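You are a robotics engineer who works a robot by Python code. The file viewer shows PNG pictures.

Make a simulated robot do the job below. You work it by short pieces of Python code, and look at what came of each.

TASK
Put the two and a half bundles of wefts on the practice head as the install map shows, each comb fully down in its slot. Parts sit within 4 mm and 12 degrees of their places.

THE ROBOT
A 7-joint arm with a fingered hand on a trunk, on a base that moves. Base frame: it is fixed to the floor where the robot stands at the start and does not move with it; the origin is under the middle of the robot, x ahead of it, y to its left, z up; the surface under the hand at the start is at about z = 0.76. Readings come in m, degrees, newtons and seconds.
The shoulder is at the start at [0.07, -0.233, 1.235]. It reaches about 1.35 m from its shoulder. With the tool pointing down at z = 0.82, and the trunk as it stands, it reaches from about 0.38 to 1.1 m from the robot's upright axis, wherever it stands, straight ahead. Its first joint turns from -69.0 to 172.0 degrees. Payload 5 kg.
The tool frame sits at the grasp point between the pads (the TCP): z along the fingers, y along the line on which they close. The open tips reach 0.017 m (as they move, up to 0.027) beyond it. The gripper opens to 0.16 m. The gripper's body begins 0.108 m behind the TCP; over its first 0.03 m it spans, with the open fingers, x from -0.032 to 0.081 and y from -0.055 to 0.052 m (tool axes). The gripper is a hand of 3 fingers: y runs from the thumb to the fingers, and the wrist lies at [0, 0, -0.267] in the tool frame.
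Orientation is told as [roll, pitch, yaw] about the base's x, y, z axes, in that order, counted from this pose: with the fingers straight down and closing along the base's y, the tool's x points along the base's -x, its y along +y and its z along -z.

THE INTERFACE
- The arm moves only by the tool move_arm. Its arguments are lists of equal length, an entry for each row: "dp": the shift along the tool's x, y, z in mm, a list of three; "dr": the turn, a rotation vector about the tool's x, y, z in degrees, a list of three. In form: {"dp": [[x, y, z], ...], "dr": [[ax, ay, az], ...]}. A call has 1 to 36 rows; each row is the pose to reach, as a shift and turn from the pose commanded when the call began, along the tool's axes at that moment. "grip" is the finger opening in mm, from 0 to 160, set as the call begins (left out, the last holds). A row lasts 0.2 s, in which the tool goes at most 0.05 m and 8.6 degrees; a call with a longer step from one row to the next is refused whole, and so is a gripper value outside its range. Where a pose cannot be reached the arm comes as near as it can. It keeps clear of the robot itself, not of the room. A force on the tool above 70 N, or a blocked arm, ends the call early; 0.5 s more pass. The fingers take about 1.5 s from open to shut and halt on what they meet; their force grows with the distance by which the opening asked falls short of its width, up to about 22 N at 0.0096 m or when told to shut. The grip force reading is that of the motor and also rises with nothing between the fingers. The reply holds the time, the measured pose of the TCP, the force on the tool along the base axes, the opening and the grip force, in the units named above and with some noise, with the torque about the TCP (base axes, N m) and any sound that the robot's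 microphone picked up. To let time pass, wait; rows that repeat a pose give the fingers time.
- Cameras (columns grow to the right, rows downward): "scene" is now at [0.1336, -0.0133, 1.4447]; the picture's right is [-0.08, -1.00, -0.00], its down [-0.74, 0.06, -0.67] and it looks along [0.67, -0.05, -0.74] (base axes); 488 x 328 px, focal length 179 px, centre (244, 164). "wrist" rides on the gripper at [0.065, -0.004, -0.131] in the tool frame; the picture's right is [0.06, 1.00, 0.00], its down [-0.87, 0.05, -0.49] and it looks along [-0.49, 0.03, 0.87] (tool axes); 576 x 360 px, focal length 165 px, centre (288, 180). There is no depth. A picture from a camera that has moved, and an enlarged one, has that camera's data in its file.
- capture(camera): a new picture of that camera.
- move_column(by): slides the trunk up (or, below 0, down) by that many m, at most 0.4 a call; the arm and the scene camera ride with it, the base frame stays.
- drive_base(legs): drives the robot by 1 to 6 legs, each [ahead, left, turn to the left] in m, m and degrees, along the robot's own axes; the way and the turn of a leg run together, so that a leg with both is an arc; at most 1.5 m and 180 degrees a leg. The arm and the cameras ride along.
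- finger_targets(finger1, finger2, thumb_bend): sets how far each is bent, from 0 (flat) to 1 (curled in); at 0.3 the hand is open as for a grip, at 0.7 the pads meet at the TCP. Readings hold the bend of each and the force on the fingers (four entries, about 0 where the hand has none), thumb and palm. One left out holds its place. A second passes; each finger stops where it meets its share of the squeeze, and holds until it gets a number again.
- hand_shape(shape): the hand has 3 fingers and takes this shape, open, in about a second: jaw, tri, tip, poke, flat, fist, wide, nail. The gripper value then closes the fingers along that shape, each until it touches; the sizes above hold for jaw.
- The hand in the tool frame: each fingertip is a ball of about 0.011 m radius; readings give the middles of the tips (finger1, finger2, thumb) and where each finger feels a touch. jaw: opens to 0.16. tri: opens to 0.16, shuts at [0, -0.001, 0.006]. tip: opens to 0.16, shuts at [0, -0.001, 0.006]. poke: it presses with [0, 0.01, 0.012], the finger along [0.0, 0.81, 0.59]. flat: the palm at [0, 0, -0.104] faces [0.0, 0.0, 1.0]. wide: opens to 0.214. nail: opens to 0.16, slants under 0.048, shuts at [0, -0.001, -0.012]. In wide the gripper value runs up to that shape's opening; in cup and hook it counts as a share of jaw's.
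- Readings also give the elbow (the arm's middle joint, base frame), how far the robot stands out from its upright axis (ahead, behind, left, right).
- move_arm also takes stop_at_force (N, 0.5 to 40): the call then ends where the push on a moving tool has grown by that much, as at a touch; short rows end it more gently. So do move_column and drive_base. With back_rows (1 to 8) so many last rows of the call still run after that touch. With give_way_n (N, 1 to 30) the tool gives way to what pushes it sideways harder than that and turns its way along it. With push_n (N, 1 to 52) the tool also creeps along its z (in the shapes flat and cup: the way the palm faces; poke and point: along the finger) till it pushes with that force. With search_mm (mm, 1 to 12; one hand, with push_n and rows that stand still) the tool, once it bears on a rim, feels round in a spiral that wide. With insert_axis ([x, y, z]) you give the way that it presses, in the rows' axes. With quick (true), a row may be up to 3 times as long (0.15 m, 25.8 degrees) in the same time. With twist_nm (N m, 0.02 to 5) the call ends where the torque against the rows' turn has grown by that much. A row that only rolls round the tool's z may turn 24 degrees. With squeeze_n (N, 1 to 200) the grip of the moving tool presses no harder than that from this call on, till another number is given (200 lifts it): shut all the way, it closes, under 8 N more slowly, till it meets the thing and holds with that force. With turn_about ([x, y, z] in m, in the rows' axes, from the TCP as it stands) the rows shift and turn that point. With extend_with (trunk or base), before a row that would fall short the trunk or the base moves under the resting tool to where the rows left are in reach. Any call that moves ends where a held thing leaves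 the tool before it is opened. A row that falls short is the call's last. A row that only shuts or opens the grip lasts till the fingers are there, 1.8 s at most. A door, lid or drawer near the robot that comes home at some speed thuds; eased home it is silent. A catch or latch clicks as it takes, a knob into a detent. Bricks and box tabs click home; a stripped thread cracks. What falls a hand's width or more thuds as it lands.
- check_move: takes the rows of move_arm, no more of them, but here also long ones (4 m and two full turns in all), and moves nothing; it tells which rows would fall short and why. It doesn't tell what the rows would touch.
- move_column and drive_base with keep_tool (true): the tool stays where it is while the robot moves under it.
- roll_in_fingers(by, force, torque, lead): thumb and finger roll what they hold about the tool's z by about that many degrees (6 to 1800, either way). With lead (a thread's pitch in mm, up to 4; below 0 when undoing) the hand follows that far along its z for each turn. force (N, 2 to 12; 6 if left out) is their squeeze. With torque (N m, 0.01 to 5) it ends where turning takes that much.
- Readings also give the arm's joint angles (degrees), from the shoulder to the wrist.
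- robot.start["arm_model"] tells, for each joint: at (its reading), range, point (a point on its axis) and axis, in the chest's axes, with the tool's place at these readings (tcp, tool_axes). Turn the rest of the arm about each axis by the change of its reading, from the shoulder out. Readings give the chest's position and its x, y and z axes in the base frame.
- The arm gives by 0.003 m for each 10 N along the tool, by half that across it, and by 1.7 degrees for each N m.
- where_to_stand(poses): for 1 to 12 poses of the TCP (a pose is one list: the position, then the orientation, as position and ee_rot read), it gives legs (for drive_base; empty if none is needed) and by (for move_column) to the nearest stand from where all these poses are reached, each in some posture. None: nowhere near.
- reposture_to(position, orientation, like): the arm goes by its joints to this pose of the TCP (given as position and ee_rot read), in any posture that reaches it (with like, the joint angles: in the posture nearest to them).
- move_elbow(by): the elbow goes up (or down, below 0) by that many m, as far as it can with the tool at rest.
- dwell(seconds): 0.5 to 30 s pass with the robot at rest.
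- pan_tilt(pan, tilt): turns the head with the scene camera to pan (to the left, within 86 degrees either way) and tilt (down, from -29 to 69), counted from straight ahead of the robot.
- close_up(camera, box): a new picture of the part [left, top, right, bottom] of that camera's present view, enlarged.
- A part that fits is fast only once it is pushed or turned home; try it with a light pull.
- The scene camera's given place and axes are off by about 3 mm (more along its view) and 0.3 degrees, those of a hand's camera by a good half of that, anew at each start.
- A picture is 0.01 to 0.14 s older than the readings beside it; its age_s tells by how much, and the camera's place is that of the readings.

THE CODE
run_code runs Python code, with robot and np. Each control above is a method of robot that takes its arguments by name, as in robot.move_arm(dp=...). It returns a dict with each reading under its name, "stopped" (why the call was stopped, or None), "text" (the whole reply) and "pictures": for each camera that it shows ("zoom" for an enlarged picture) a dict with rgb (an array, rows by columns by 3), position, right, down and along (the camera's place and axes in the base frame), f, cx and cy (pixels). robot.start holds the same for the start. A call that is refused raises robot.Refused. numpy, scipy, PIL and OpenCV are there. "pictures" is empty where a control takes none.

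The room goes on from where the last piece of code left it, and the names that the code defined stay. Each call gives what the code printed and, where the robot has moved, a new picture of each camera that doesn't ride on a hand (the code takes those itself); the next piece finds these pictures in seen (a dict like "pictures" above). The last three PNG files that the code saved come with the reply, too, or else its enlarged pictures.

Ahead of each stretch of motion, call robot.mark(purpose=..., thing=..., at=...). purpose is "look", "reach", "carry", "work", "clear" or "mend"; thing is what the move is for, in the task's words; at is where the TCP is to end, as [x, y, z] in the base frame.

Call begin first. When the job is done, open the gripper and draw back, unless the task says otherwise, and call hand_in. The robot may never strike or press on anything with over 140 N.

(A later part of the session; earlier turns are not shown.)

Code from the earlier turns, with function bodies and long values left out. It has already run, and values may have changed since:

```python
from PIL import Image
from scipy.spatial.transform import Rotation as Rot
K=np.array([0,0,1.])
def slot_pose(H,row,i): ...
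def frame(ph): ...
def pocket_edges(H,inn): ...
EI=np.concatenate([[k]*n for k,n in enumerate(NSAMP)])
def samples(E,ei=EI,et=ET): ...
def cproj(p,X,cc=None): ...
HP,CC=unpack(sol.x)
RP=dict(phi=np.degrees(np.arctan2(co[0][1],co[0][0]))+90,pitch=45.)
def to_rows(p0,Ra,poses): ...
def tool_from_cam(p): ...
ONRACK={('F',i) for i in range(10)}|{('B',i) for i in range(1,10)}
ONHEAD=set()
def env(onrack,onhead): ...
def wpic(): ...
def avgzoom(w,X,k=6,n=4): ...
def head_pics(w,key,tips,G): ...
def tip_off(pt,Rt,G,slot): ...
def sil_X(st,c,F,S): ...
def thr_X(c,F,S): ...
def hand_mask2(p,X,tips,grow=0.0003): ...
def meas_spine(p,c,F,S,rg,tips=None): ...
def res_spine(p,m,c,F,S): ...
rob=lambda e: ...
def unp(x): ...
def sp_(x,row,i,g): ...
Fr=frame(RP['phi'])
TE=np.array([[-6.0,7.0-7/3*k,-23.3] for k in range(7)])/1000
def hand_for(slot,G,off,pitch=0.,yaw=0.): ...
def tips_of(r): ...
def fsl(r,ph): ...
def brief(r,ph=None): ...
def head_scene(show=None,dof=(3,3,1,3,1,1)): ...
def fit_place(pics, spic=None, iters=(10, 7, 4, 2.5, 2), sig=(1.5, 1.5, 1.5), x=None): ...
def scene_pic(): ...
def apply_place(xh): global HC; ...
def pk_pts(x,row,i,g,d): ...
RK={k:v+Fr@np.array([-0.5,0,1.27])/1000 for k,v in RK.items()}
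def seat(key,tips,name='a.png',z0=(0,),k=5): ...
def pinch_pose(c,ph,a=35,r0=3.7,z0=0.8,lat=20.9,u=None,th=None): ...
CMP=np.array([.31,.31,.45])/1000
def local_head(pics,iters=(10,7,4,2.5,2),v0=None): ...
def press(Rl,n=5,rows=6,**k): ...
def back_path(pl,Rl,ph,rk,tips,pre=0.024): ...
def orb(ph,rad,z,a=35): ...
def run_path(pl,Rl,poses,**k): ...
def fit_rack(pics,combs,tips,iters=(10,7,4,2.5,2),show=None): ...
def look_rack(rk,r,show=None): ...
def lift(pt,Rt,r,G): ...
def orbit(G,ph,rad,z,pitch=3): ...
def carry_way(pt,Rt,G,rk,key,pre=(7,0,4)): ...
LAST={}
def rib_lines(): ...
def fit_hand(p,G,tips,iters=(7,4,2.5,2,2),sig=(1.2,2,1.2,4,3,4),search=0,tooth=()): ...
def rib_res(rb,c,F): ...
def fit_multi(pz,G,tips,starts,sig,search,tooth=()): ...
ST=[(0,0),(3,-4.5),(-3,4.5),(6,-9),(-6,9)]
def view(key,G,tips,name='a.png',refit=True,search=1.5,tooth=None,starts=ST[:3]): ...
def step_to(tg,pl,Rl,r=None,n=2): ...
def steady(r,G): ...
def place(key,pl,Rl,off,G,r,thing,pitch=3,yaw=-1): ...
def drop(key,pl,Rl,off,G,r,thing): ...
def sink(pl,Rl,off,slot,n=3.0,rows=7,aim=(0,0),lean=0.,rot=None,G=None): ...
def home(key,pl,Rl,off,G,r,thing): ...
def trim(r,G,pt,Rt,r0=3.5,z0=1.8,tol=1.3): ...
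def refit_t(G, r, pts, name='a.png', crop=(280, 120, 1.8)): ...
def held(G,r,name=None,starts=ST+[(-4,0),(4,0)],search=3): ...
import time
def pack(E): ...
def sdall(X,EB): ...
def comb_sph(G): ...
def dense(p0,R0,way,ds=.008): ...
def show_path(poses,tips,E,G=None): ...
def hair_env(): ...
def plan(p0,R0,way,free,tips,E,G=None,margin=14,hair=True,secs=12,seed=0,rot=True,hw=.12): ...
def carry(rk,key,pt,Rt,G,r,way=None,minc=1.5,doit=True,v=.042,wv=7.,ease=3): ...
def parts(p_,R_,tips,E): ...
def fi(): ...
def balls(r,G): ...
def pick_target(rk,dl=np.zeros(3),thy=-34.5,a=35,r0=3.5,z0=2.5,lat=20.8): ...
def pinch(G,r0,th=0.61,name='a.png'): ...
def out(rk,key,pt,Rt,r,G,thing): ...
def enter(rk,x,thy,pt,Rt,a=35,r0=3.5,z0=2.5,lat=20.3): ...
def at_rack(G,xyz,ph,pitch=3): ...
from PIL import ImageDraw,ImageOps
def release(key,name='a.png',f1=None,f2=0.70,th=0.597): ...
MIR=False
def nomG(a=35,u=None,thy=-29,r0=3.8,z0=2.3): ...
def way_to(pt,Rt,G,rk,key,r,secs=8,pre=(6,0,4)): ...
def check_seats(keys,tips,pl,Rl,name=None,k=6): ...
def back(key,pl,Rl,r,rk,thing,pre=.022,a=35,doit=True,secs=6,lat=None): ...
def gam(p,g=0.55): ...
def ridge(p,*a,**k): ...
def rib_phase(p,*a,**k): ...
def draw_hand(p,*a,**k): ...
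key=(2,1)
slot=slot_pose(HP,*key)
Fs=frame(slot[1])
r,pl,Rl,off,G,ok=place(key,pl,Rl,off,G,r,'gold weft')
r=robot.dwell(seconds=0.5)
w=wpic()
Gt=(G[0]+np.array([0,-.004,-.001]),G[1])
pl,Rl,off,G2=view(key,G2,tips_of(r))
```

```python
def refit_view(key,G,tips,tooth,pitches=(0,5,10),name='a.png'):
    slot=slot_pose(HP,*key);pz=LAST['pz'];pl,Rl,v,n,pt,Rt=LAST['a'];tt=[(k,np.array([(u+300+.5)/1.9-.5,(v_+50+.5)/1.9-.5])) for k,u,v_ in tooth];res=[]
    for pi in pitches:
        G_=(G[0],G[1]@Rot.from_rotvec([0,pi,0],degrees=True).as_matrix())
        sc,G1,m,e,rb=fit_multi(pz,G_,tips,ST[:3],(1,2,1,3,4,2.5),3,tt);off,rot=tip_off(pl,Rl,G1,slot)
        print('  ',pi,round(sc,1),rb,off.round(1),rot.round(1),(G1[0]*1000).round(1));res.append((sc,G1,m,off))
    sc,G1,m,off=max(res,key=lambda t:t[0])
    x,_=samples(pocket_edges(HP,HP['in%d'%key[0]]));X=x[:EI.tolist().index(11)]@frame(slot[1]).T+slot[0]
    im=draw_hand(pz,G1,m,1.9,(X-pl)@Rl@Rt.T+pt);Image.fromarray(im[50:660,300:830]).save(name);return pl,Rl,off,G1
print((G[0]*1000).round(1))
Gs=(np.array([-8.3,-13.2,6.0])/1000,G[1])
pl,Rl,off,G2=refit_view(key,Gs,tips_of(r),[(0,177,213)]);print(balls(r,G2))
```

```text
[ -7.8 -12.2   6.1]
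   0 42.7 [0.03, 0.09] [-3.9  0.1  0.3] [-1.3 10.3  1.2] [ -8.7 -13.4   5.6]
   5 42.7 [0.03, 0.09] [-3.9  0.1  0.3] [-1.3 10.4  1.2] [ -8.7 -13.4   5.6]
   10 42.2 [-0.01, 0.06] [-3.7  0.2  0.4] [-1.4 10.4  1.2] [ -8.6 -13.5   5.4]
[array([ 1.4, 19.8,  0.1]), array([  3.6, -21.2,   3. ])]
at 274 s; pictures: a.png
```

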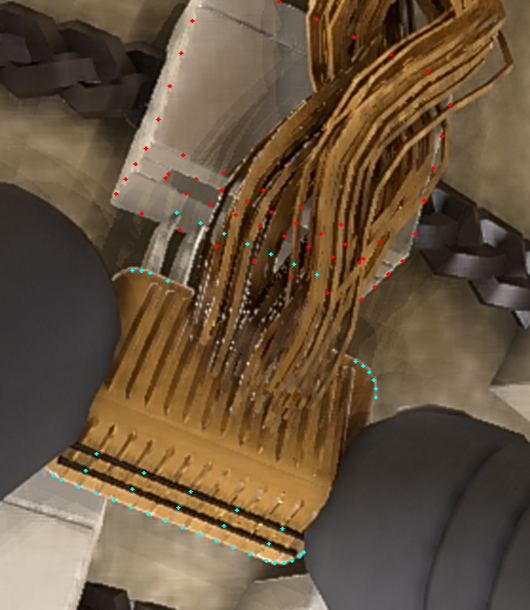

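```python
G=G2;E=env(ONRACK,ONHEAD);tp=tips_of(r)
for o,pi in (((0,0,2),3.5),((0,0,-16.3),1.5)): print(o,pi,parts(*hand_for(slot,G,o,pi,-1),tp,E))
robot.mark(purpose='mend',thing='gold weft on the rim of its slot',at=hand_for(slot,G,(0,0,2),3.5,-.5)[0].round(4).tolist())
p0=pl-CMP*np.array(r.get('mean force') or r['wrist_force'])
t1=(pl+K*.0025,Rl);t2=hand_for(slot,G,(-1.5,0,3),6.5,0);t3=hand_for(slot,G,(0.2,0,2.2),3.5,-.5)
r=robot.move_arm(**to_rows(p0,Rl,[t1,t2,t3,t3,t3]));brief(r,slot[1])
pl,Rl,off,G=view(key,G,tips_of(r))
```

```text
(0, 0, 2) 3.5 {'thumb': (8.1, 'pocket3.1'), 'f1': (24.5, 'rpB0'), 'f2': (9.2, 'pocket3.0'), 'body': (89.2, 'spineB1'), 'cam': (119.7, 'spineF1')}
(0, 0, -16.3) 1.5 {'thumb': (0.2, 'pocket2.1'), 'f1': (19.8, 'rpB0'), 'f2': (3.0, 'pocket2.1'), 'body': (77.2, 'spineB1'), 'cam': (106.6, 'spineF1')}
ok 274.7 F [-0.  0.  0.] ff 0.0 15.7 15.7 bend [0.55, 0.72, 0.6] q [ 106   14 -130  108  -70  -23  104] [] 
 tip [2.56 0.79 1.3 ] rot [ 1.5 -0.3 -2.7] | slip [ 0.4 -0.3 -0.7] [ 1.7 -3.9 -2.2] sc 45 rb [0.03, 0.05] | v [2.  0.1 0.4] (336, 0.39)
at 276 s; pictures: scene, a.png
```

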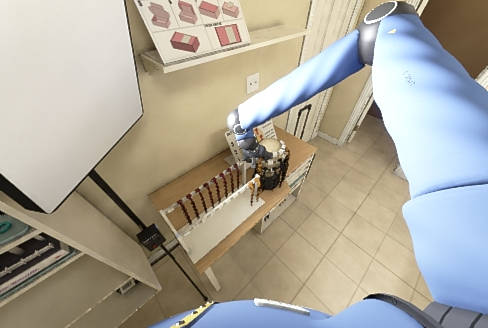

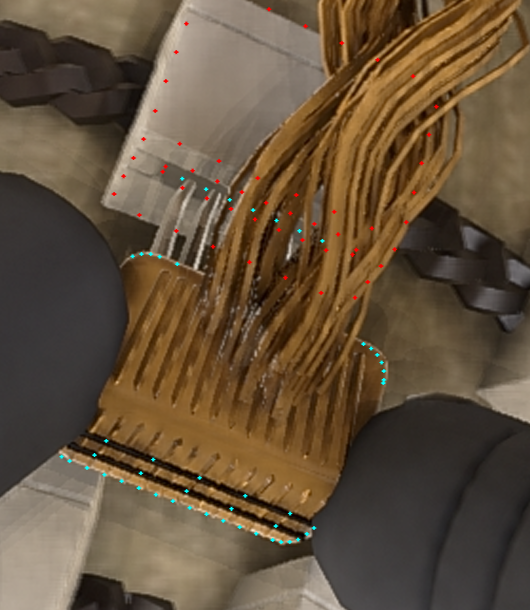

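```python
pl,Rl,off,G=view(key,G,tips_of(r))
```

```text
tip [ 2.87 -0.33  1.23] rot [ 0.4 -0.8 -0.8] | slip [ 0.  -0.2  0. ] [-1.2 -0.5  1.9] sc 45 rb [0.06, None] | v [2.  0.  0.4] (319, 0.38)
at 277 s; pictures: a.png
```

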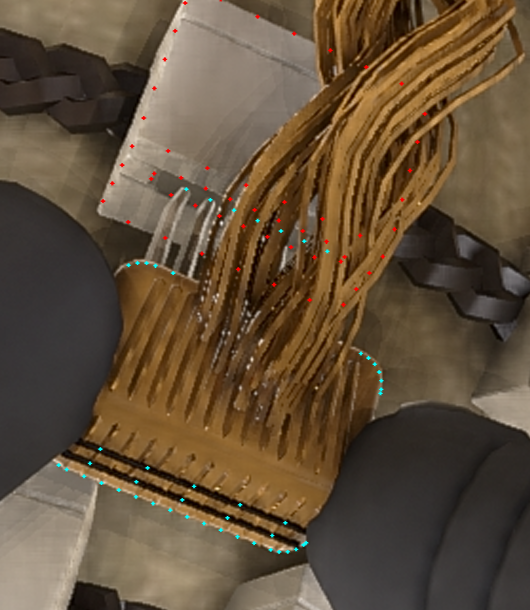

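```python
def view(key,G,tips,name='a.png',refit=True,search=1.5,tooth=None,starts=ST[:3]):
    slot=slot_pose(HP,*key)
    if tooth is None:
        time.sleep(.45)
        w=wpic();pt,Rt=tool_from_cam(w);pz=gam(avgzoom(w,pt+Rt@G[0]-K*.012,n=2),.55);tt=()
        pl,Rl,v,n=local_head(head_pics(w,key,tips,G));LAST.update(pz=pz,a=(pl,Rl,v,n,pt,Rt))
    else:
        pz=LAST['pz'];pl,Rl,v,n,pt,Rt=LAST['a'];tt=[(k,np.array([(u+300+.5)/1.9-.5,(v_+50+.5)/1.9-.5])) for k,u,v_ in tooth]
    m=None;s=''
    if refit:
        G0=G;sc,G,m,e,rb=fit_multi(pz,G,tips,starts,(.5,1,.5,2.5,1.5,2.5),search,tt)
        s='| slip %s %s sc %.0f rb %s'%(((G[0]-G0[0])@G0[1]*1000).round(1),Rot.from_matrix(G0[1].T@G[1]).as_rotvec(degrees=True).round(1),sc,rb)
    off,rot=tip_off(pl,Rl,G,slot);print(' tip',off.round(2),'rot',rot.round(1),s,'| v',v[:3].round(1),n)
    if name:
        x,_=samples(pocket_edges(HP,HP['in%d'%key[0]]));X=x[:EI.tolist().index(11)]@frame(slot[1]).T+slot[0]
        im=draw_hand(pz,G,m,1.9,(X-pl)@Rl@Rt.T+pt);Image.fromarray(im[50:660,300:830]).save(name)
    return pl,Rl,off,G
robot.mark(purpose='carry',thing='gold weft to row 2, slot 2',at=hand_for(slot,G,(0,0,-16),2,-.5)[0].round(4).tolist())
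r=step_to(hand_for(slot,G,(0.4,0,1.3),2,-.5),pl,Rl);brief(r,slot[1])
pl,Rl,off,G=view(key,G,tips_of(r))
```

```text
ok 277.2 F [0.2 0.1 0.2] ff 0.2 15.8 15.7 bend [0.55, 0.72, 0.6] q [ 106   13 -130  108  -70  -26  106] [] 
 tip [0.43 0.42 2.35] rot [ 0.6  1.2 -1.4] | slip [ 0.   0.2 -0. ] [ 0.6 -0.7 -0.9] sc 45 rb [-0.01, 0.01] | v [2.3 0.4 0.8] (353, 0.38)
at 277 s; pictures: scene, a.png
```

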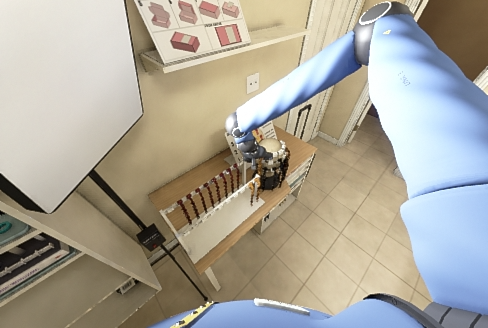

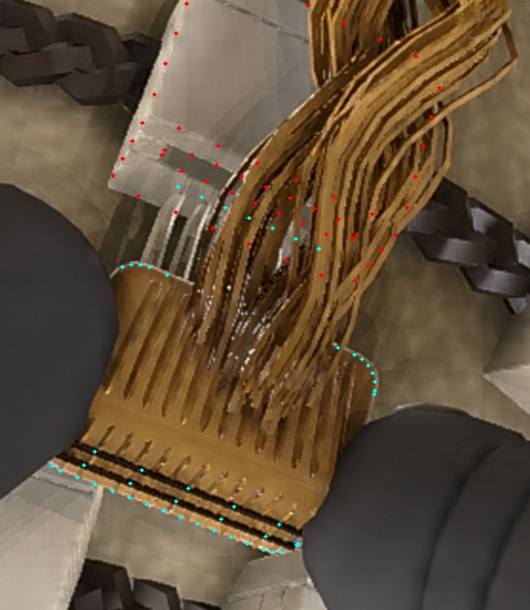

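```python
def mouth(key,G,name='a.png'):
    slot=slot_pose(HP,*key);pz=LAST['pz'];pl_,Rl_,v_,n_,pt_,Rt_=LAST['a'];Fs=frame(slot[1])
    xx,_=samples(pocket_edges(HP,HP['in%d'%key[0]]));X=xx[:EI.tolist().index(11)]@Fs.T+slot[0]
    uv=cproj(pz,(X-pl_)@Rl_@Rt_.T+pt_);T=cproj(pz,pt_+(G[0]+TE@G[1].T)@Rt_.T)
    u0,v0=(T[0 if not MIR else 5]-[40,40]).astype(int)
    im=Image.fromarray(pz.get('raw',pz)['rgb'][v0:v0+80,u0:u0+90]).resize((720,640),Image.BICUBIC)
    im=ImageOps.autocontrast(im,cutoff=(2,0.2));dd=ImageDraw.Draw(im)
    for P_,col in ((uv,'red'),(T,'cyan')):
        for u,v in P_: u=(u+.5-u0)*8;v=(v+.5-v0)*8;dd.ellipse([u-2,v-2,u+2,v+2],fill=col)
    im.save(name);LAST['o']=(u0,v0)
def mt(k,u,v): u0,v0=LAST['o'];return (k,(u/8+u0)*1.9-.5-300,(v/8+v0)*1.9-.5-50)
mouth(key,G)
```

```text
at 277 s; pictures: a.png
```

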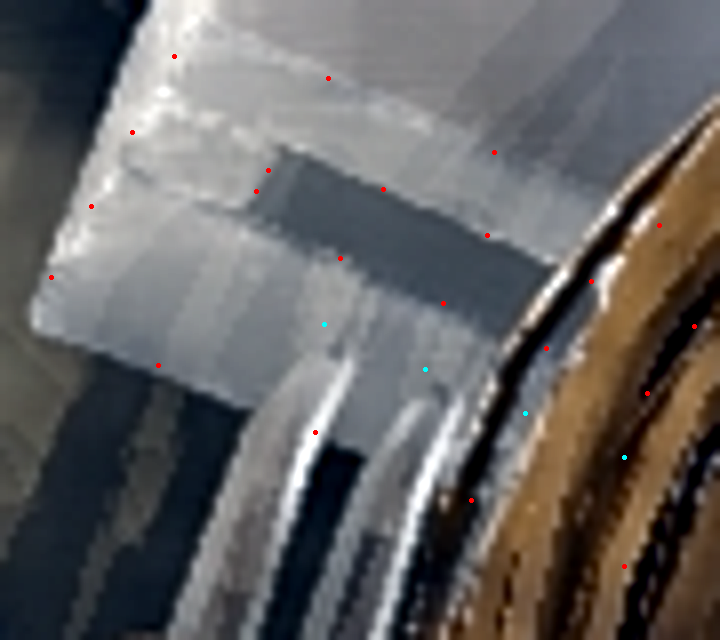

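```python
pl,Rl,off,G=view(key,G,tips_of(r),tooth=[mt(0,335,357),mt(1,440,397)])
r=sink(pl,Rl,off,slot,rows=8,aim=(0.1,0));brief(r,slot[1])
pl,Rl,off,G=view(key,G,tips_of(r))
```

```text
tip [-0.19 -0.06  2.39] rot [ 0.2  2.3 -1.1] | slip [-0.2 -0.3 -0.1] [-0.4  1.   0.3] sc 46 rb [0.15, 0.24] | v [2.3 0.4 0.8] (353, 0.38)
ok 279.3 F [ 0.3 -0.1  0.2] ff 0.0 15.8 15.7 bend [0.55, 0.72, 0.6] q [ 105   13 -130  108  -70  -27  106] [] 
 tip [ 0.96  0.59 -4.93] rot [-0.5  1.1  0.8] | slip [0.4 0.1 0.2] [-0.7 -1.1  1.9] sc 42 rb [-0.08, None] | v [0.8 0.2 1. ] (331, 0.4)
at 279 s; pictures: scene, a.png
```

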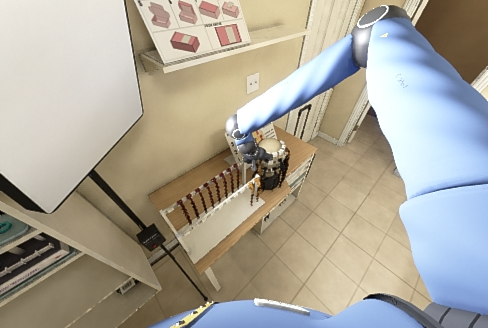

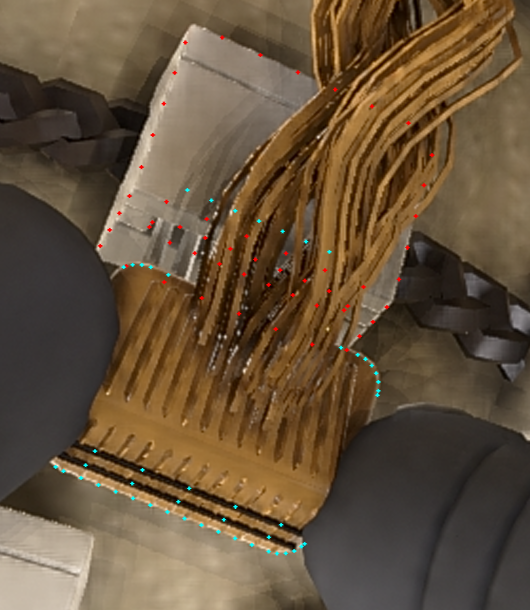

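```python
G=(G[0],G[1]@Rot.from_rotvec([0,2,-1],degrees=True).as_matrix());off,_=tip_off(pl,Rl,G,slot)
r,pl,Rl,off,G,ok=home(key,pl,Rl,off,G,r,'gold weft');print(ok)
```

```text
ok 282.3 F [ 1.3 -0.1  1.2] ff 0.0 16.6 15.9 bend [0.55, 0.72, 0.6] q [ 104   14 -130  107  -69  -25  103] [] 
 tip [  1.24   0.14 -14.61] rot [ 0.4 -1.2  0.4] | slip [ 0.2 -0.3  0.1] [ 0.2 -2.   0.6] sc 42 rb [0.03, None] | v [2.3 0.8 1.1] (288, 0.44)
 centre [6.74 0.01 9.51]
False
at 282 s; pictures: scene, a.png
```

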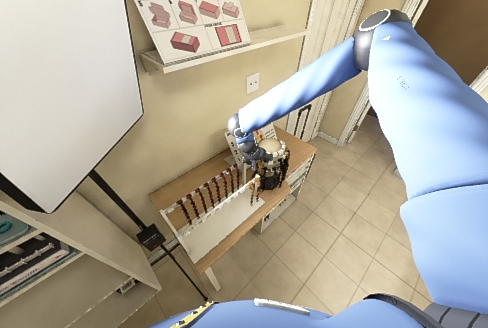

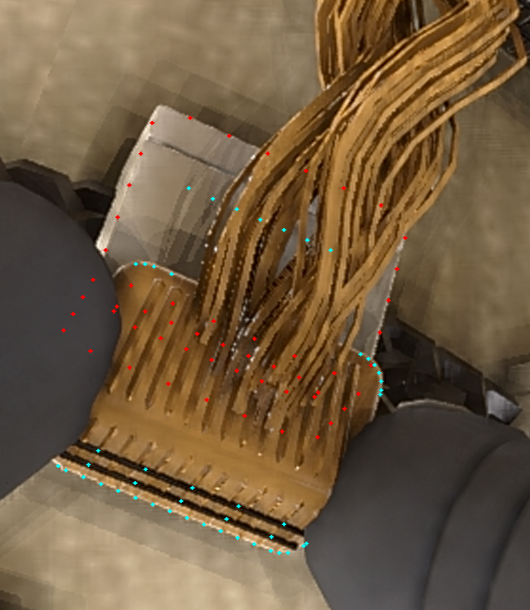

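```python
print(r['wrist_force'],r['touch'])
r=sink(pl,Rl,off,slot,n=5,rows=6,aim=(off[0],off[1]),lean=0);brief(r,slot[1]);print(r['wrist_force'],r['touch'])
pl,Rl,off,G=view(key,G,tips_of(r));cs=(pl+Rl@G[0]-slot[0])@Fs*1000;print(' centre',cs.round(2))
```

```text
[-0.7, 2.1, 3.1] [None, [-0.0124, -0.0001, 0.0028], [-0.0035, -0.0222, 0.0049]]
ok 283.7 F [1.8 0.1 4.4] ff 0.0 17.0 17.3 bend [0.55, 0.72, 0.6] q [ 104   14 -130  106  -69  -25  103] [] 
[-1.2, 1.4, 4.5] [None, [-0.0121, -0.0003, 0.0022], [-0.0029, -0.0228, 0.0044]]
 tip [  1.3    0.72 -14.7 ] rot [ 1.  -0.6 -1.5] | slip [-0.   0.3  0.4] [ 0.6  0.5 -1.8] sc 48 rb [0.12, 0.15] | v [1.6 0.1 1.4] (292, 0.47)
 centre [7.05 0.17 9.36]
at 284 s; pictures: scene, a.png
```

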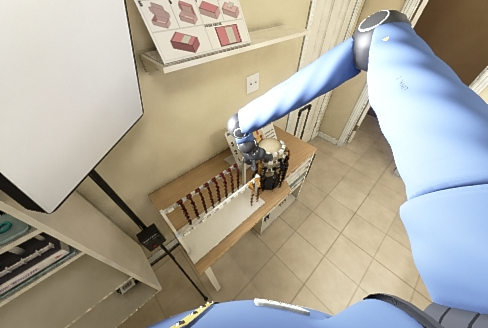

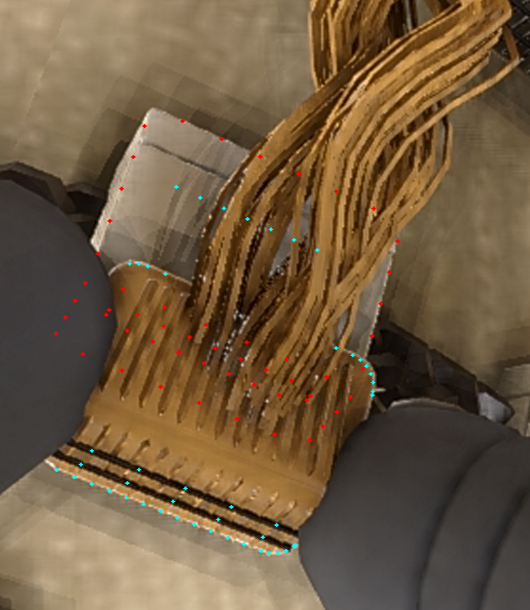

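```python
r,pl,Rl,cs=release(key,'a.png',f2=0.70,th=0.585);print(r['fingertips'])
check_seats([(2,1),(2,3),(1,1),(1,0)],tips_of(r),pl,Rl,'b.png')
```

```text
ok 285.1 F [ 0.7 -0.   1.1] ff 0.0 0.0 0.5 bend [0.55, 0.7, 0.6] q [ 104   14 -130  106  -69  -25  103] [] 
 spine centre [ 7.05 -0.05  8.39] rot [ 0.6  3.3 -1.4] v [1.93 0.04 1.74] (278, 0.51) 0.45
[[0.0153, 0.0408, 0.0064], [-0.0146, 0.0118, 0.0059], [-0.0001, -0.0325, 0.0044]]
(2, 1) [ 6.7 -0.3  8.2] [-0.2  0.5  1.1] 59 52
(2, 3) [ 6.6 -0.1  7.9] [1.1 0.4 0.9] 67 50
(1, 1) [6.5 0.2 7.4] [-1.4  0.   0.3] 66 48
(1, 0) [ 6.5 -0.1  8. ] [0.3 0.6 0.3] 49 45
at 287 s; pictures: scene, a.png, b.png
```

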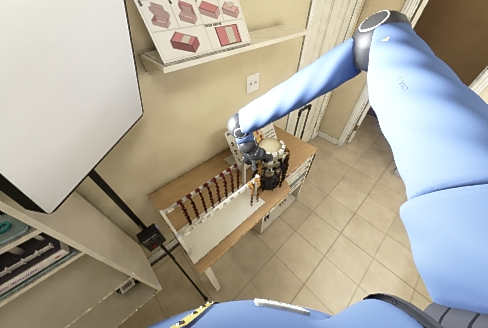

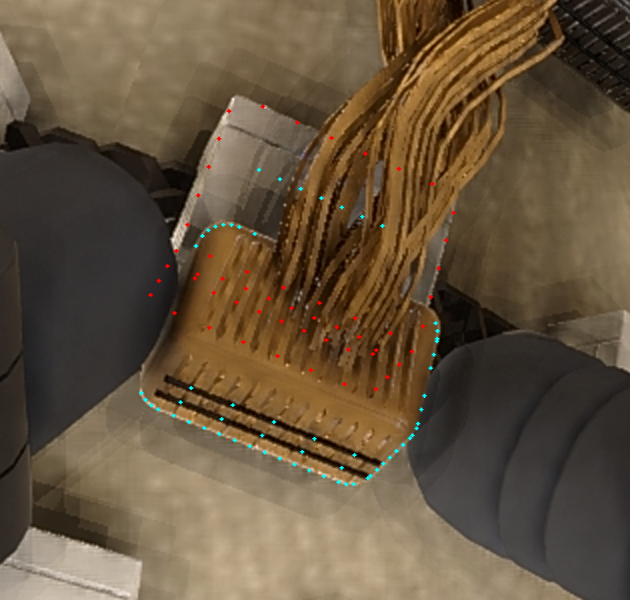

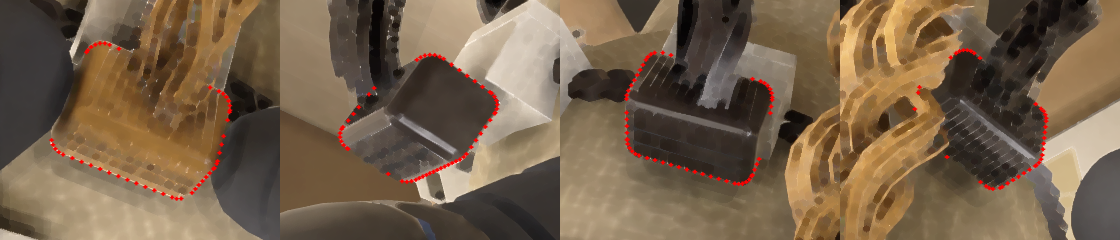

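```python
rk=('B',8);COL='red'
r=back(key,pl,Rl,r,rk,'red weft',secs=10);print(r['fingertips'])
time.sleep(.4);x,thy,(pt,Rt)=look_rack(rk,r,show='a.png')
```

```text
plan 196 1699 -> 1586
 back 17 ((7.1, 'thumb', 'spineB8'), 14) every row is in reach
ok 291.1 F [ 0.4 -0.  -0.1] ff 0.1 0.0 0.1 bend [0.55, 0.7, 0.6] q [ 102   -6 -120  125  -55  -42   62] [] 
[[0.0153, 0.0408, 0.0064], [-0.0146, 0.0118, 0.0059], [-0.0001, -0.0325, 0.0044]]
 rack [-0.23  1.07  0.63  0.63 -0.25 -0.2  -0.13] 394 0.35 thumb [-33.2   2.8]
at 291 s; pictures: scene, a.png
```

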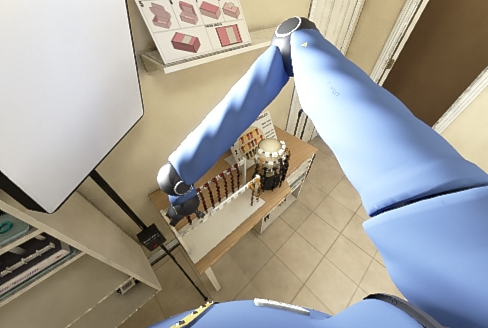

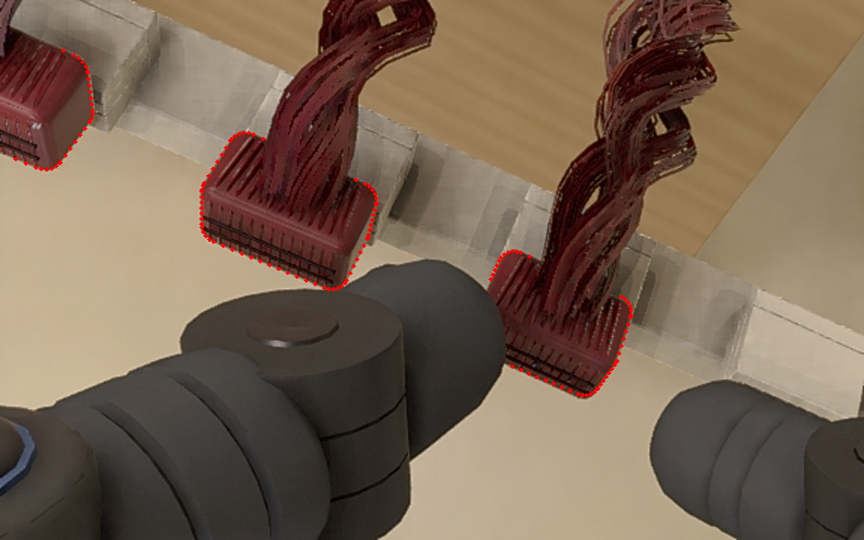

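```python
r,G,pt,Rt=enter(rk,x,thy,pt,Rt,r0=3.8,z0=3.0,lat=21.0)
```

```text
ok 292.3 F [ 1.  -0.5  5. ] ff 0.0 0.0 6.9 bend [0.55, 0.7, 0.6] q [ 100   -6 -120  122  -53  -42   59] [] 
 held 61.4 0.3 [0.07, 0.12] [ -9.4 -12.8   9.4] rot [ 1.8  1.5 -2. ] balls [ 3.  21.2  2.5] [  6.2 -24.6   1.1]
at 292 s; pictures: scene, a.png
```

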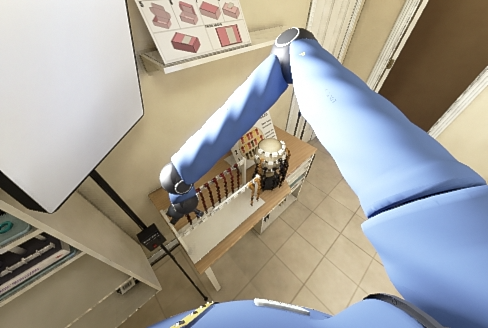

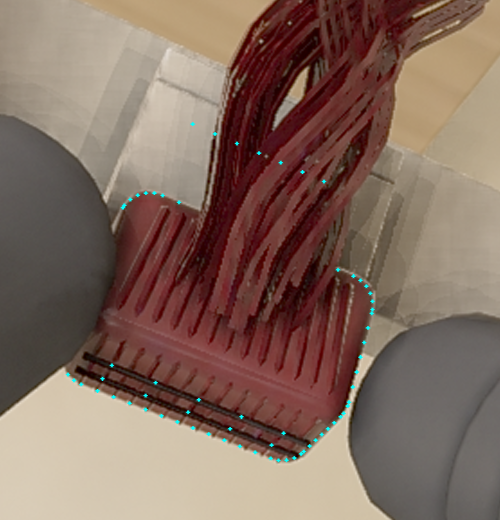

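```python
r,G,pt,Rt=pinch(G,r,0.61)
key=(2,6); slot=slot_pose(HP,*key); Fs=frame(slot[1])
b=np.array(balls(r,G));assert (np.abs(b[:,0]-1)<5.2).all() and (np.abs(b[:,2]-1)<4.5).all() and r['finger forces'][1]>6
r,G,pt,Rt=out(rk,key,pt,Rt,r,G,'red weft')
def way_to(pt,Rt,G,rk,key,r,secs=8,pre=(6,0,4),top=190):
    slot=slot_pose(HP,*key);ph=slot[1];z=slot[0][2];Rr=HP['R%d'%key[0]]/1000;zr=(z-RK['F'][2])*1000;E=env(ONRACK,ONHEAD);way=[];free=[]
    def add(p,f=True):
        if f: free.append(len(way))
        way.append(p)
    lat=((pt+Rt@G[0]-RK['F'])@Fr)[1]*1000
    if rk[0]=='F':
        add((pt+Fr@np.array([.032,.016,.02]),Rt))
        if ph<170:
            add(at_rack(G,(35,40,max(60,zr+20)),(ph+196)/2 if ph>130 else 150))
    else:
        add((pt+Fr@np.array([.026,.018,.02]),Rt))
        if ph>=145:
            l1=min(lat+110,-30);add(at_rack(G,(-45,l1,top),196));add(at_rack(G,(30,l1+100,top),190 if ph>170 else 175))
        elif lat<-100: add(at_rack(G,(-62,-60,max(115,zr+20)),160))
    if ph>205: add(orbit(G,195,.165,z+.03))
    if ph>235: add(orbit(G,230,.15,z+.02))
    add(orbit(G,ph-np.clip((ph-(185 if ph>145 or rk[0]=='F' else 105))*.25,-6,6),Rr+.038,z+.012),False);add(hand_for(slot,G,pre,3),False)
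    return plan(pt,Rt,way,free,tips_of(r),E,G,secs=secs,margin=24,hw=.2)
way=way_to(pt,Rt,G,rk,key,r,secs=25)
poses=carry(rk,key,pt,Rt,G,r,way=way,doit=False);show_path(poses,tips_of(r),env(ONRACK,ONHEAD),G)
```

```text
ok 293.4 F [2.1 0.6 4.8] ff 0.0 11.8 14.7 bend [0.55, 0.72, 0.61] q [ 100   -6 -120  122  -53  -42   59] [] 
 held 48.7 0.21 [0.01, 0.03] [ -9.4 -12.9   8.8] rot [ 0.4  0.7 -1.8] balls [ 3.8 20.3  2.2] [  4.9 -20.7   1.9]
ok 294.9 F [ 0.7 -0.2 -0.4] ff 0.0 12.6 12.5 bend [0.55, 0.71, 0.61] q [ 103   -5 -119  124  -55  -40   62] [] 
 held 49.3 0.23 [0.12, 0.15] [ -9.1 -11.7   8.7] rot [ 1.1  0.5 -3.6] balls [ 1.8 20.3  2.1] [  4.  -20.    1.8]
[[0.0153, 0.0408, 0.0064], [-0.0152, 0.0076, 0.0057], [-0.0007, -0.03, 0.0051]]
 plan 338 1581 -> 1374
 carry 25 ((18.2, 'f2', 'pocket3.5'), 24) every row is in reach
   [ -88. -366.   97.] rad 551 (20.2, 'comb', 'rpB8')
   [ -78. -357.  114.] rad 541 (26.8, 'comb', 'spineB7')
   [ -71. -331.  138.] rad 515 (47.4, 'comb', 'spineB7')
   [ -64. -300.  166.] rad 484 (76.0, 'comb', 'spineB7')
   [ -57. -269.  194.] rad 453 (104.3, 'comb', 'spineB6')
   [ -42. -234.  204.] rad 419 (119.0, 'comb', 'spineB5')
   [ -22. -198.  203.] rad 385 (128.2, 'comb', 'spineB4')
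   [  -2. -162.  203.] rad 352 (139.2, 'comb', 'spineB3')
   [  14. -125.  197.] rad 320 (145.3, 'comb', 'spineB3')
   [ 24. -87. 182.] rad 286 (142.3, 'comb', 'spineB2')
   [ 33. -49. 168.] rad 254 (128.7, 'comb', 'spineF1')
   [ 43. -12. 153.] rad 225 (115.7, 'comb', 'spineF0')
   [ 52.  26. 139.] rad 198 (98.6, 'thumb', 'pocket3.1')
   [ 62.  64. 125.] rad 177 (74.2, 'thumb', 'pocket3.2')
   [ 65. 103. 115.] rad 156 (54.0, 'thumb', 'pocket3.2')
   [ 63. 143. 112.] rad 137 (33.1, 'comb', 'spine2.3')
   [ 61. 183. 108.] rad 128 (29.0, 'comb', 'spine2.3')
   [ 58. 223. 104.] rad 132 (38.0, 'thumb', 'pocket3.4')
   [ 56. 262. 101.] rad 146 (37.1, 'comb', 'spine2.5')
   [ 39. 280.  97.] rad 143 (32.7, 'comb', 'spine2.5')
   [ 17. 291.  92.] rad 136 (24.7, 'comb', 'spine2.5')
   [ -5. 302.  88.] rad 133 (25.1, 'comb', 'spine2.5')
   [-24. 305.  84.] rad 128 (27.8, 'comb', 'pocket2.6')
   [-37. 290.  79.] rad 110 (9.6, 'comb', 'pocket2.6')
   [-42. 283.  77.] rad 102 (3.8, 'comb', 'pocket2.6')
at 296 s; pictures: scene, a.png
```

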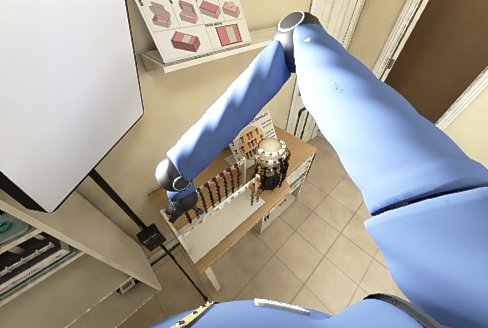

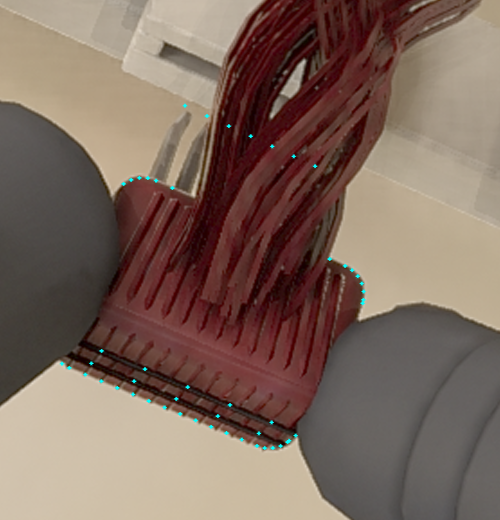

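```python
G=refit_t(G,r,[(0,188,113)],name='b.png')
way=way[:-1]+[hand_for(slot,G,(6,0,4),3)]
r=carry(rk,key,pt,Rt,G,r,way=way,minc=6)
pl,Rl,off,G=view(key,G,tips_of(r))
```

```text
refit 48.0 0.27 [0.01, 0.22] [ -9.4 -11.7   9.1] [ 0.5  1.4 -2.4] [array([ 2.6, 20.4,  2.6]), array([  4. , -19.9,   1.9])]
 carry 25 ((18.2, 'f2', 'pocket3.5'), 24) every row is in reach
ok 301.0 F [ 0.1 -0.2 -0.8] ff 0.0 12.3 12.3 bend [0.55, 0.71, 0.61] q [  97   26 -137   51  -48   67 -101] [] 
 tip [7.42 1.01 3.57] rot [ 0.6  2.7 -0.2] | slip [-0.1  0.1 -0.3] [0.6 0.  0.2] sc 45 rb [0.1, 0.07] | v [ 0.4 -2.3 -2.1] (329, 0.23)
at 302 s; pictures: scene, b.png, a.png
```

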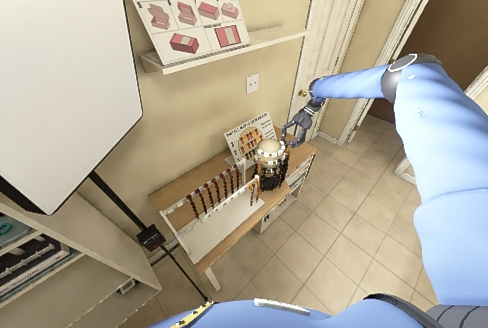

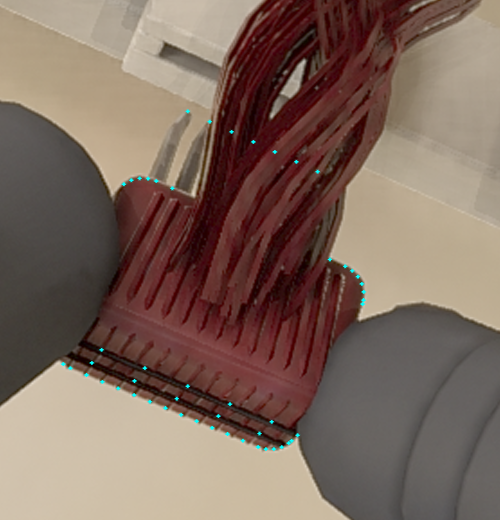

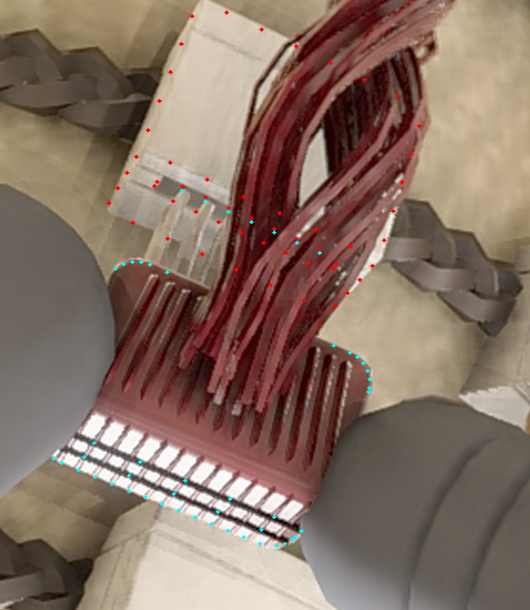

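```python
def over(key,pl,Rl,G,pitch=2.5,yaw=-.7,dr=0.2):
    slot=slot_pose(HP,*key);r=step_to(hand_for(slot,G,(dr,0,2.0),pitch,yaw),pl,Rl);brief(r,slot[1])
    pl,Rl,off,G=view(key,G,tips_of(r),name='b.png');mouth(key,G);return r,pl,Rl,off,G
r,pl,Rl,off,G=over(key,pl,Rl,G)
```

```text
ok 304.8 F [-0.1  0.  -0.3] ff 0.0 12.3 12.3 bend [0.55, 0.71, 0.61] q [  97   26 -137   52  -49   66 -100] [] 
 tip [-1.3   0.39  1.76] rot [ 0.5  2.6 -0.9] | slip [-0.2 -0.  -0.2] [ 0.6 -0.  -0.3] sc 47 rb [0.17, 0.15] | v [-0.5 -0.5 -1.7] (332, 0.22)
at 305 s; pictures: scene, b.png, a.png
```

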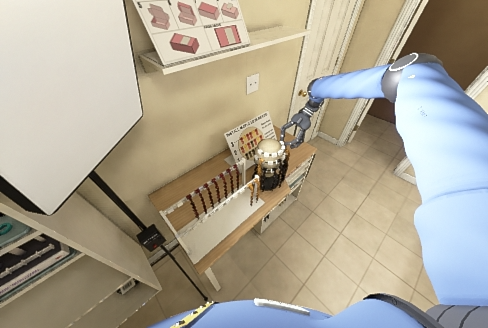

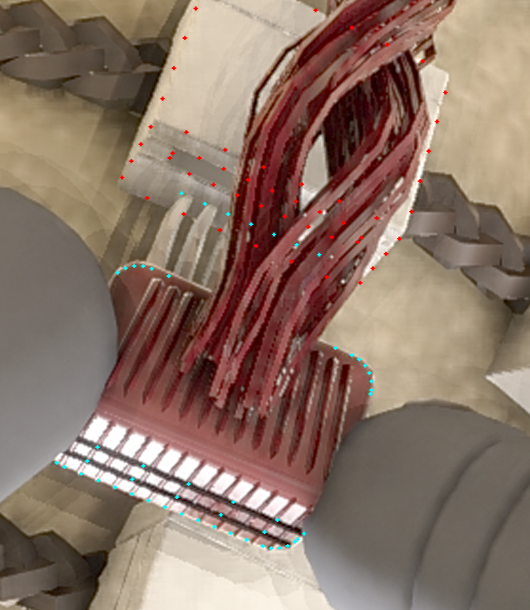

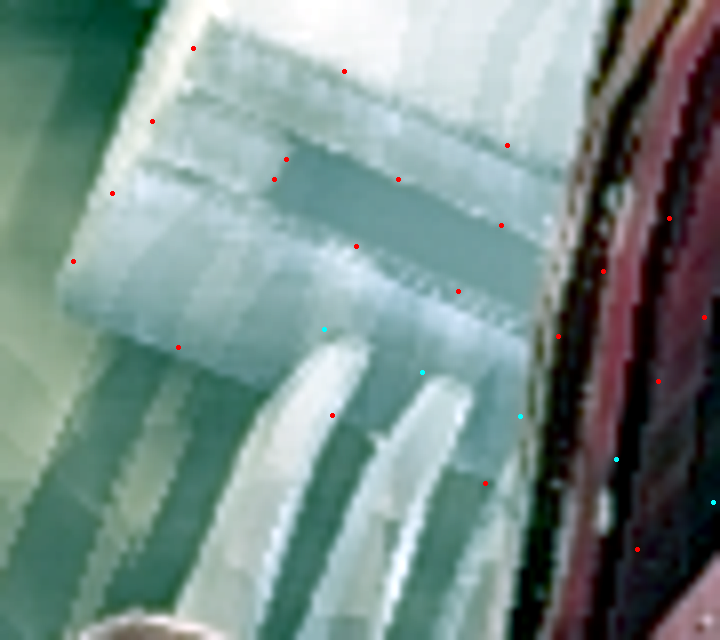

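```python
pl,Rl,off,G=view(key,G,tips_of(r),tooth=[mt(0,350,341),mt(1,452,382)])
r,pl,Rl,off,G,ok=drop(key,pl,Rl,off,G,r,'red weft');print(ok)
```

```text
tip [-1.52 -0.15  1.57] rot [-0.3  2.3 -0.1] | slip [-0.3 -0.1 -0.2] [-0.8 -0.3  0.8] sc 45 rb [0.08, 0.15] | v [-0.5 -0.5 -1.7] (332, 0.22)
ok 306.5 F [-0.2  0.2 -0.3] ff 0.0 12.5 12.3 bend [0.55, 0.71, 0.61] q [  96   26 -137   51  -48   66 -100] [] 
 tip [-0.2   0.23 -5.48] rot [ 0.5  2.7 -0.7] | slip [-0.1  0.1  0.1] [ 0.8  0.4 -0.6] sc 47 rb [0.12, 0.11] | v [ 0.3 -1.7 -0.1] (359, 0.27)
ok 310.6 F [ 1.  -0.4  1.8] ff 0.0 14.1 12.5 bend [0.55, 0.71, 0.61] q [  96   25 -138   51  -48   65 -100] [] 
 tip [ -0.74   0.1  -16.07] rot [-0.5  0.8 -0.1] | slip [-0.1 -0.5  0.2] [-0.6 -0.3  0. ] sc 47 rb [0.1, 0.11] | v [-0.2 -1.6  0.2] (343, 0.27)
 centre [5.62 0.3  7.84]
True
at 311 s; pictures: scene, a.png
```

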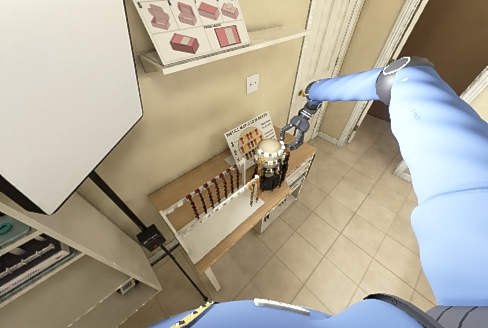

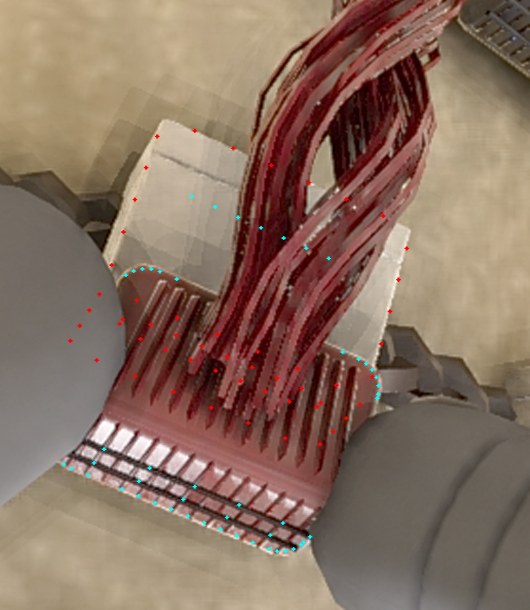

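```python
r,pl,Rl,cs=release(key,'a.png',f2=0.695,th=0.585);print(r['fingertips'])
check_seats([(2,6),(1,5)],tips_of(r),pl,Rl)
rk=('B',7)
poses=back(key,pl,Rl,r,rk,'red weft',doit=False,secs=14);show_path(poses,tips_of(r),env(ONRACK,ONHEAD))
```

```text
ok 311.8 F [ 0.4 -0.4  0.8] ff 0.0 0.1 0.1 bend [0.55, 0.69, 0.57] q [  96   25 -137   51  -48   65 -100] [] 
 spine centre [6.08 0.57 7.91] rot [-0.3  2.3 -1. ] v [-0.67 -0.37  0.05] (327, 0.27) 0.35
[[0.0153, 0.0408, 0.0064], [-0.0155, 0.0126, 0.0054], [0.0001, -0.0366, 0.0043]]
(2, 6) [ 6.4 -0.4  7.1] [-1.6  0.5  0.1] 51 35
(1, 5) [6.5 0.  8. ] [0.7 1.2 0.1] 68 53
 plan 140 2296 -> 1721
 back 26 ((7.3, 'thumb', 'spineB7'), 23) every row is in reach
   [-43. 278.  56.] rad 97 (1.1, 'f2', 'spine2.6')
   [-41. 286.  59.] rad 105 (4.4, 'f2', 'spine2.6')
   [-36. 302.  72.] rad 122 (16.7, 'thumb', 'spine2.6')
   [-29. 307.  86.] rad 129 (29.1, 'thumb', 'spine2.6')
   [-21. 308. 100.] rad 133 (43.1, 'thumb', 'spine2.6')
   [-13. 310. 115.] rad 137 (53.9, 'f2', 'pocket3.5')
   [ -5. 310. 128.] rad 141 (61.6, 'f2', 'pocket3.5')
   [  4. 288. 129.] rad 126 (50.7, 'f2', 'pocket3.4')
   [ 14. 261. 128.] rad 112 (40.6, 'f2', 'pocket3.4')
   [ 23. 233. 126.] rad 103 (34.2, 'thumb', 'pocket3.4')
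   [ 33. 206. 124.] rad 103 (30.3, 'thumb', 'pocket3.4')
   [ 43. 179. 122.] rad 111 (30.6, 'thumb', 'pocket3.3')
   [ 53. 152. 121.] rad 125 (37.2, 'thumb', 'pocket3.3')
   [ 47. 113. 118.] rad 135 (37.7, 'thumb', 'pocket3.2')
   [ 35.  70. 116.] rad 153 (46.3, 'thumb', 'pocket3.2')
   [ 22.  27. 114.] rad 181 (67.5, 'thumb', 'pocket3.1')
   [ 10. -16. 112.] rad 215 (72.7, 'f1', 'spineF1')
   [ -2. -59. 109.] rad 252 (74.8, 'f1', 'spineF1')
   [ -15. -102.  107.] rad 291 (78.1, 'f1', 'rpF3')
   [ -27. -146.  106.] rad 332 (70.8, 'thumb', 'spineB3')
   [ -39. -189.  105.] rad 374 (60.5, 'thumb', 'spineB3')
   [ -51. -232.  104.] rad 417 (50.3, 'thumb', 'spineB4')
   [ -63. -275.  104.] rad 460 (40.8, 'thumb', 'spineB5')
   [ -74. -311.  100.] rad 495 (30.3, 'thumb', 'spineB6')
   [ -86. -324.   85.] rad 508 (12.8, 'thumb', 'spineB6')
   [ -91. -328.   79.] rad 513 (7.3, 'thumb', 'spineB7')
at 312 s; pictures: scene, a.png
```

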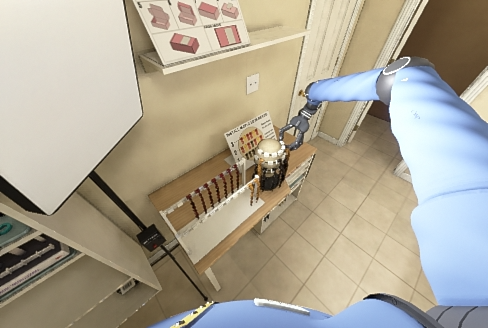

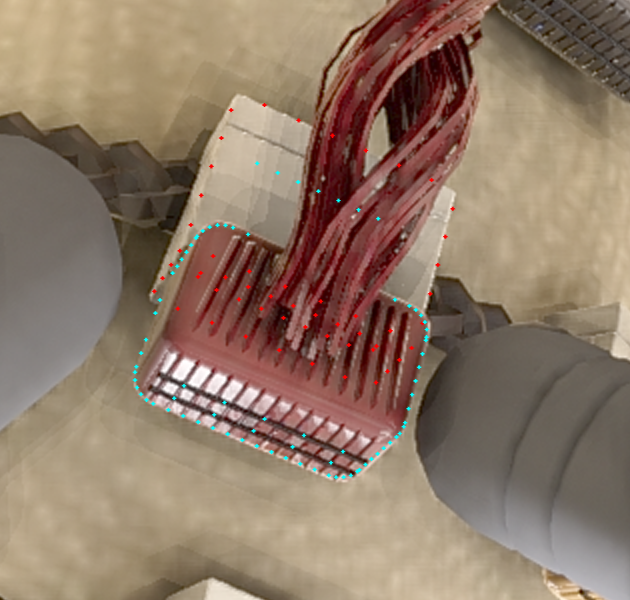

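```python
def go_back(poses,pl,Rl,rk,thing,shift=0):
    poses=[(p_+Fs[:,1]*shift/1000*(i<3),R_) for i,(p_,R_) in enumerate(poses)]
    robot.mark(purpose='reach',thing=thing,at=pick_target(rk)[0].round(4).tolist())
    r=run_path(pl,Rl,poses);brief(r,RP['phi']);print(r['fingertips']);time.sleep(.4);return r
r=go_back(poses,pl,Rl,rk,'red weft',-1.5)
x,thy,(pt,Rt)=look_rack(rk,r,show='a.png')
```

```text
ok 317.4 F [0.1 0.7 0.9] ff 0.0 0.1 0.0 bend [0.55, 0.69, 0.57] q [  90    6 -108  125  -66  -44   51] [] 
[[0.0153, 0.0408, 0.0064], [-0.0155, 0.0126, 0.0054], [0.0001, -0.0366, 0.0043]]
 rack [ 0.45  1.36 -0.11  0.64 -0.19 -0.17 -0.2 ] 369 0.33 thumb [-37.3   2.1]
at 317 s; pictures: scene, a.png
```

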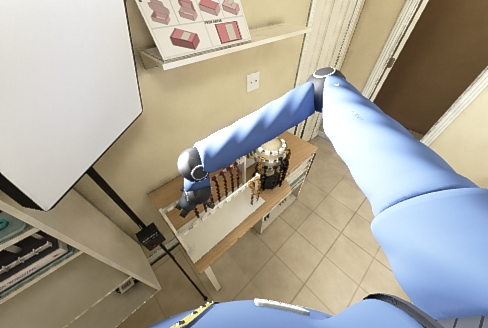

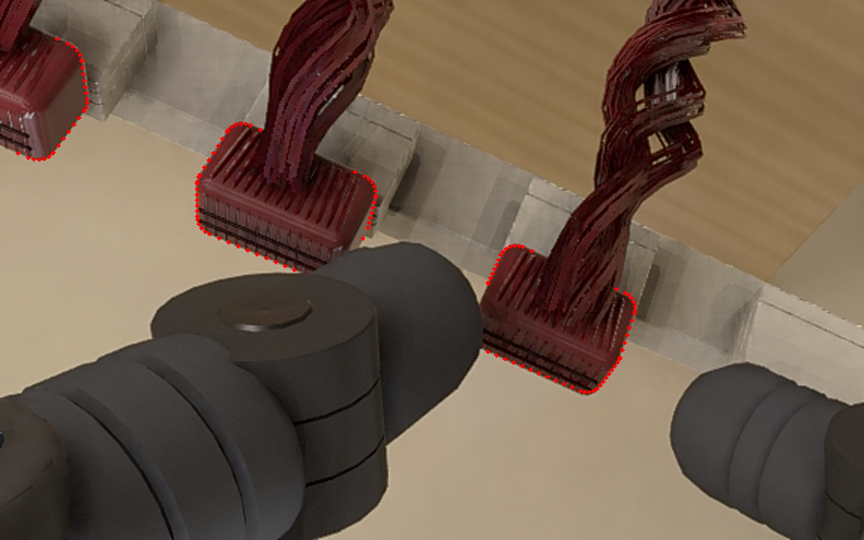

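```python
r,G,pt,Rt=enter(rk,x,thy,pt,Rt,r0=3.6,z0=3.2,lat=21.0)
```

```text
ok 319.0 F [-0.2  1.7  1.1] ff 0.1 0.1 3.2 bend [0.55, 0.69, 0.58] q [  88    6 -108  122  -65  -45   49] [] 
 held 62.7 0.2 [-0.05, None] [ -9.7 -16.3   8.8] rot [ 2.2  2.6 -1. ] balls [ 4.1 22.6  1.7] [  6.2 -29.    0.7]
at 319 s; pictures: scene, a.png
```

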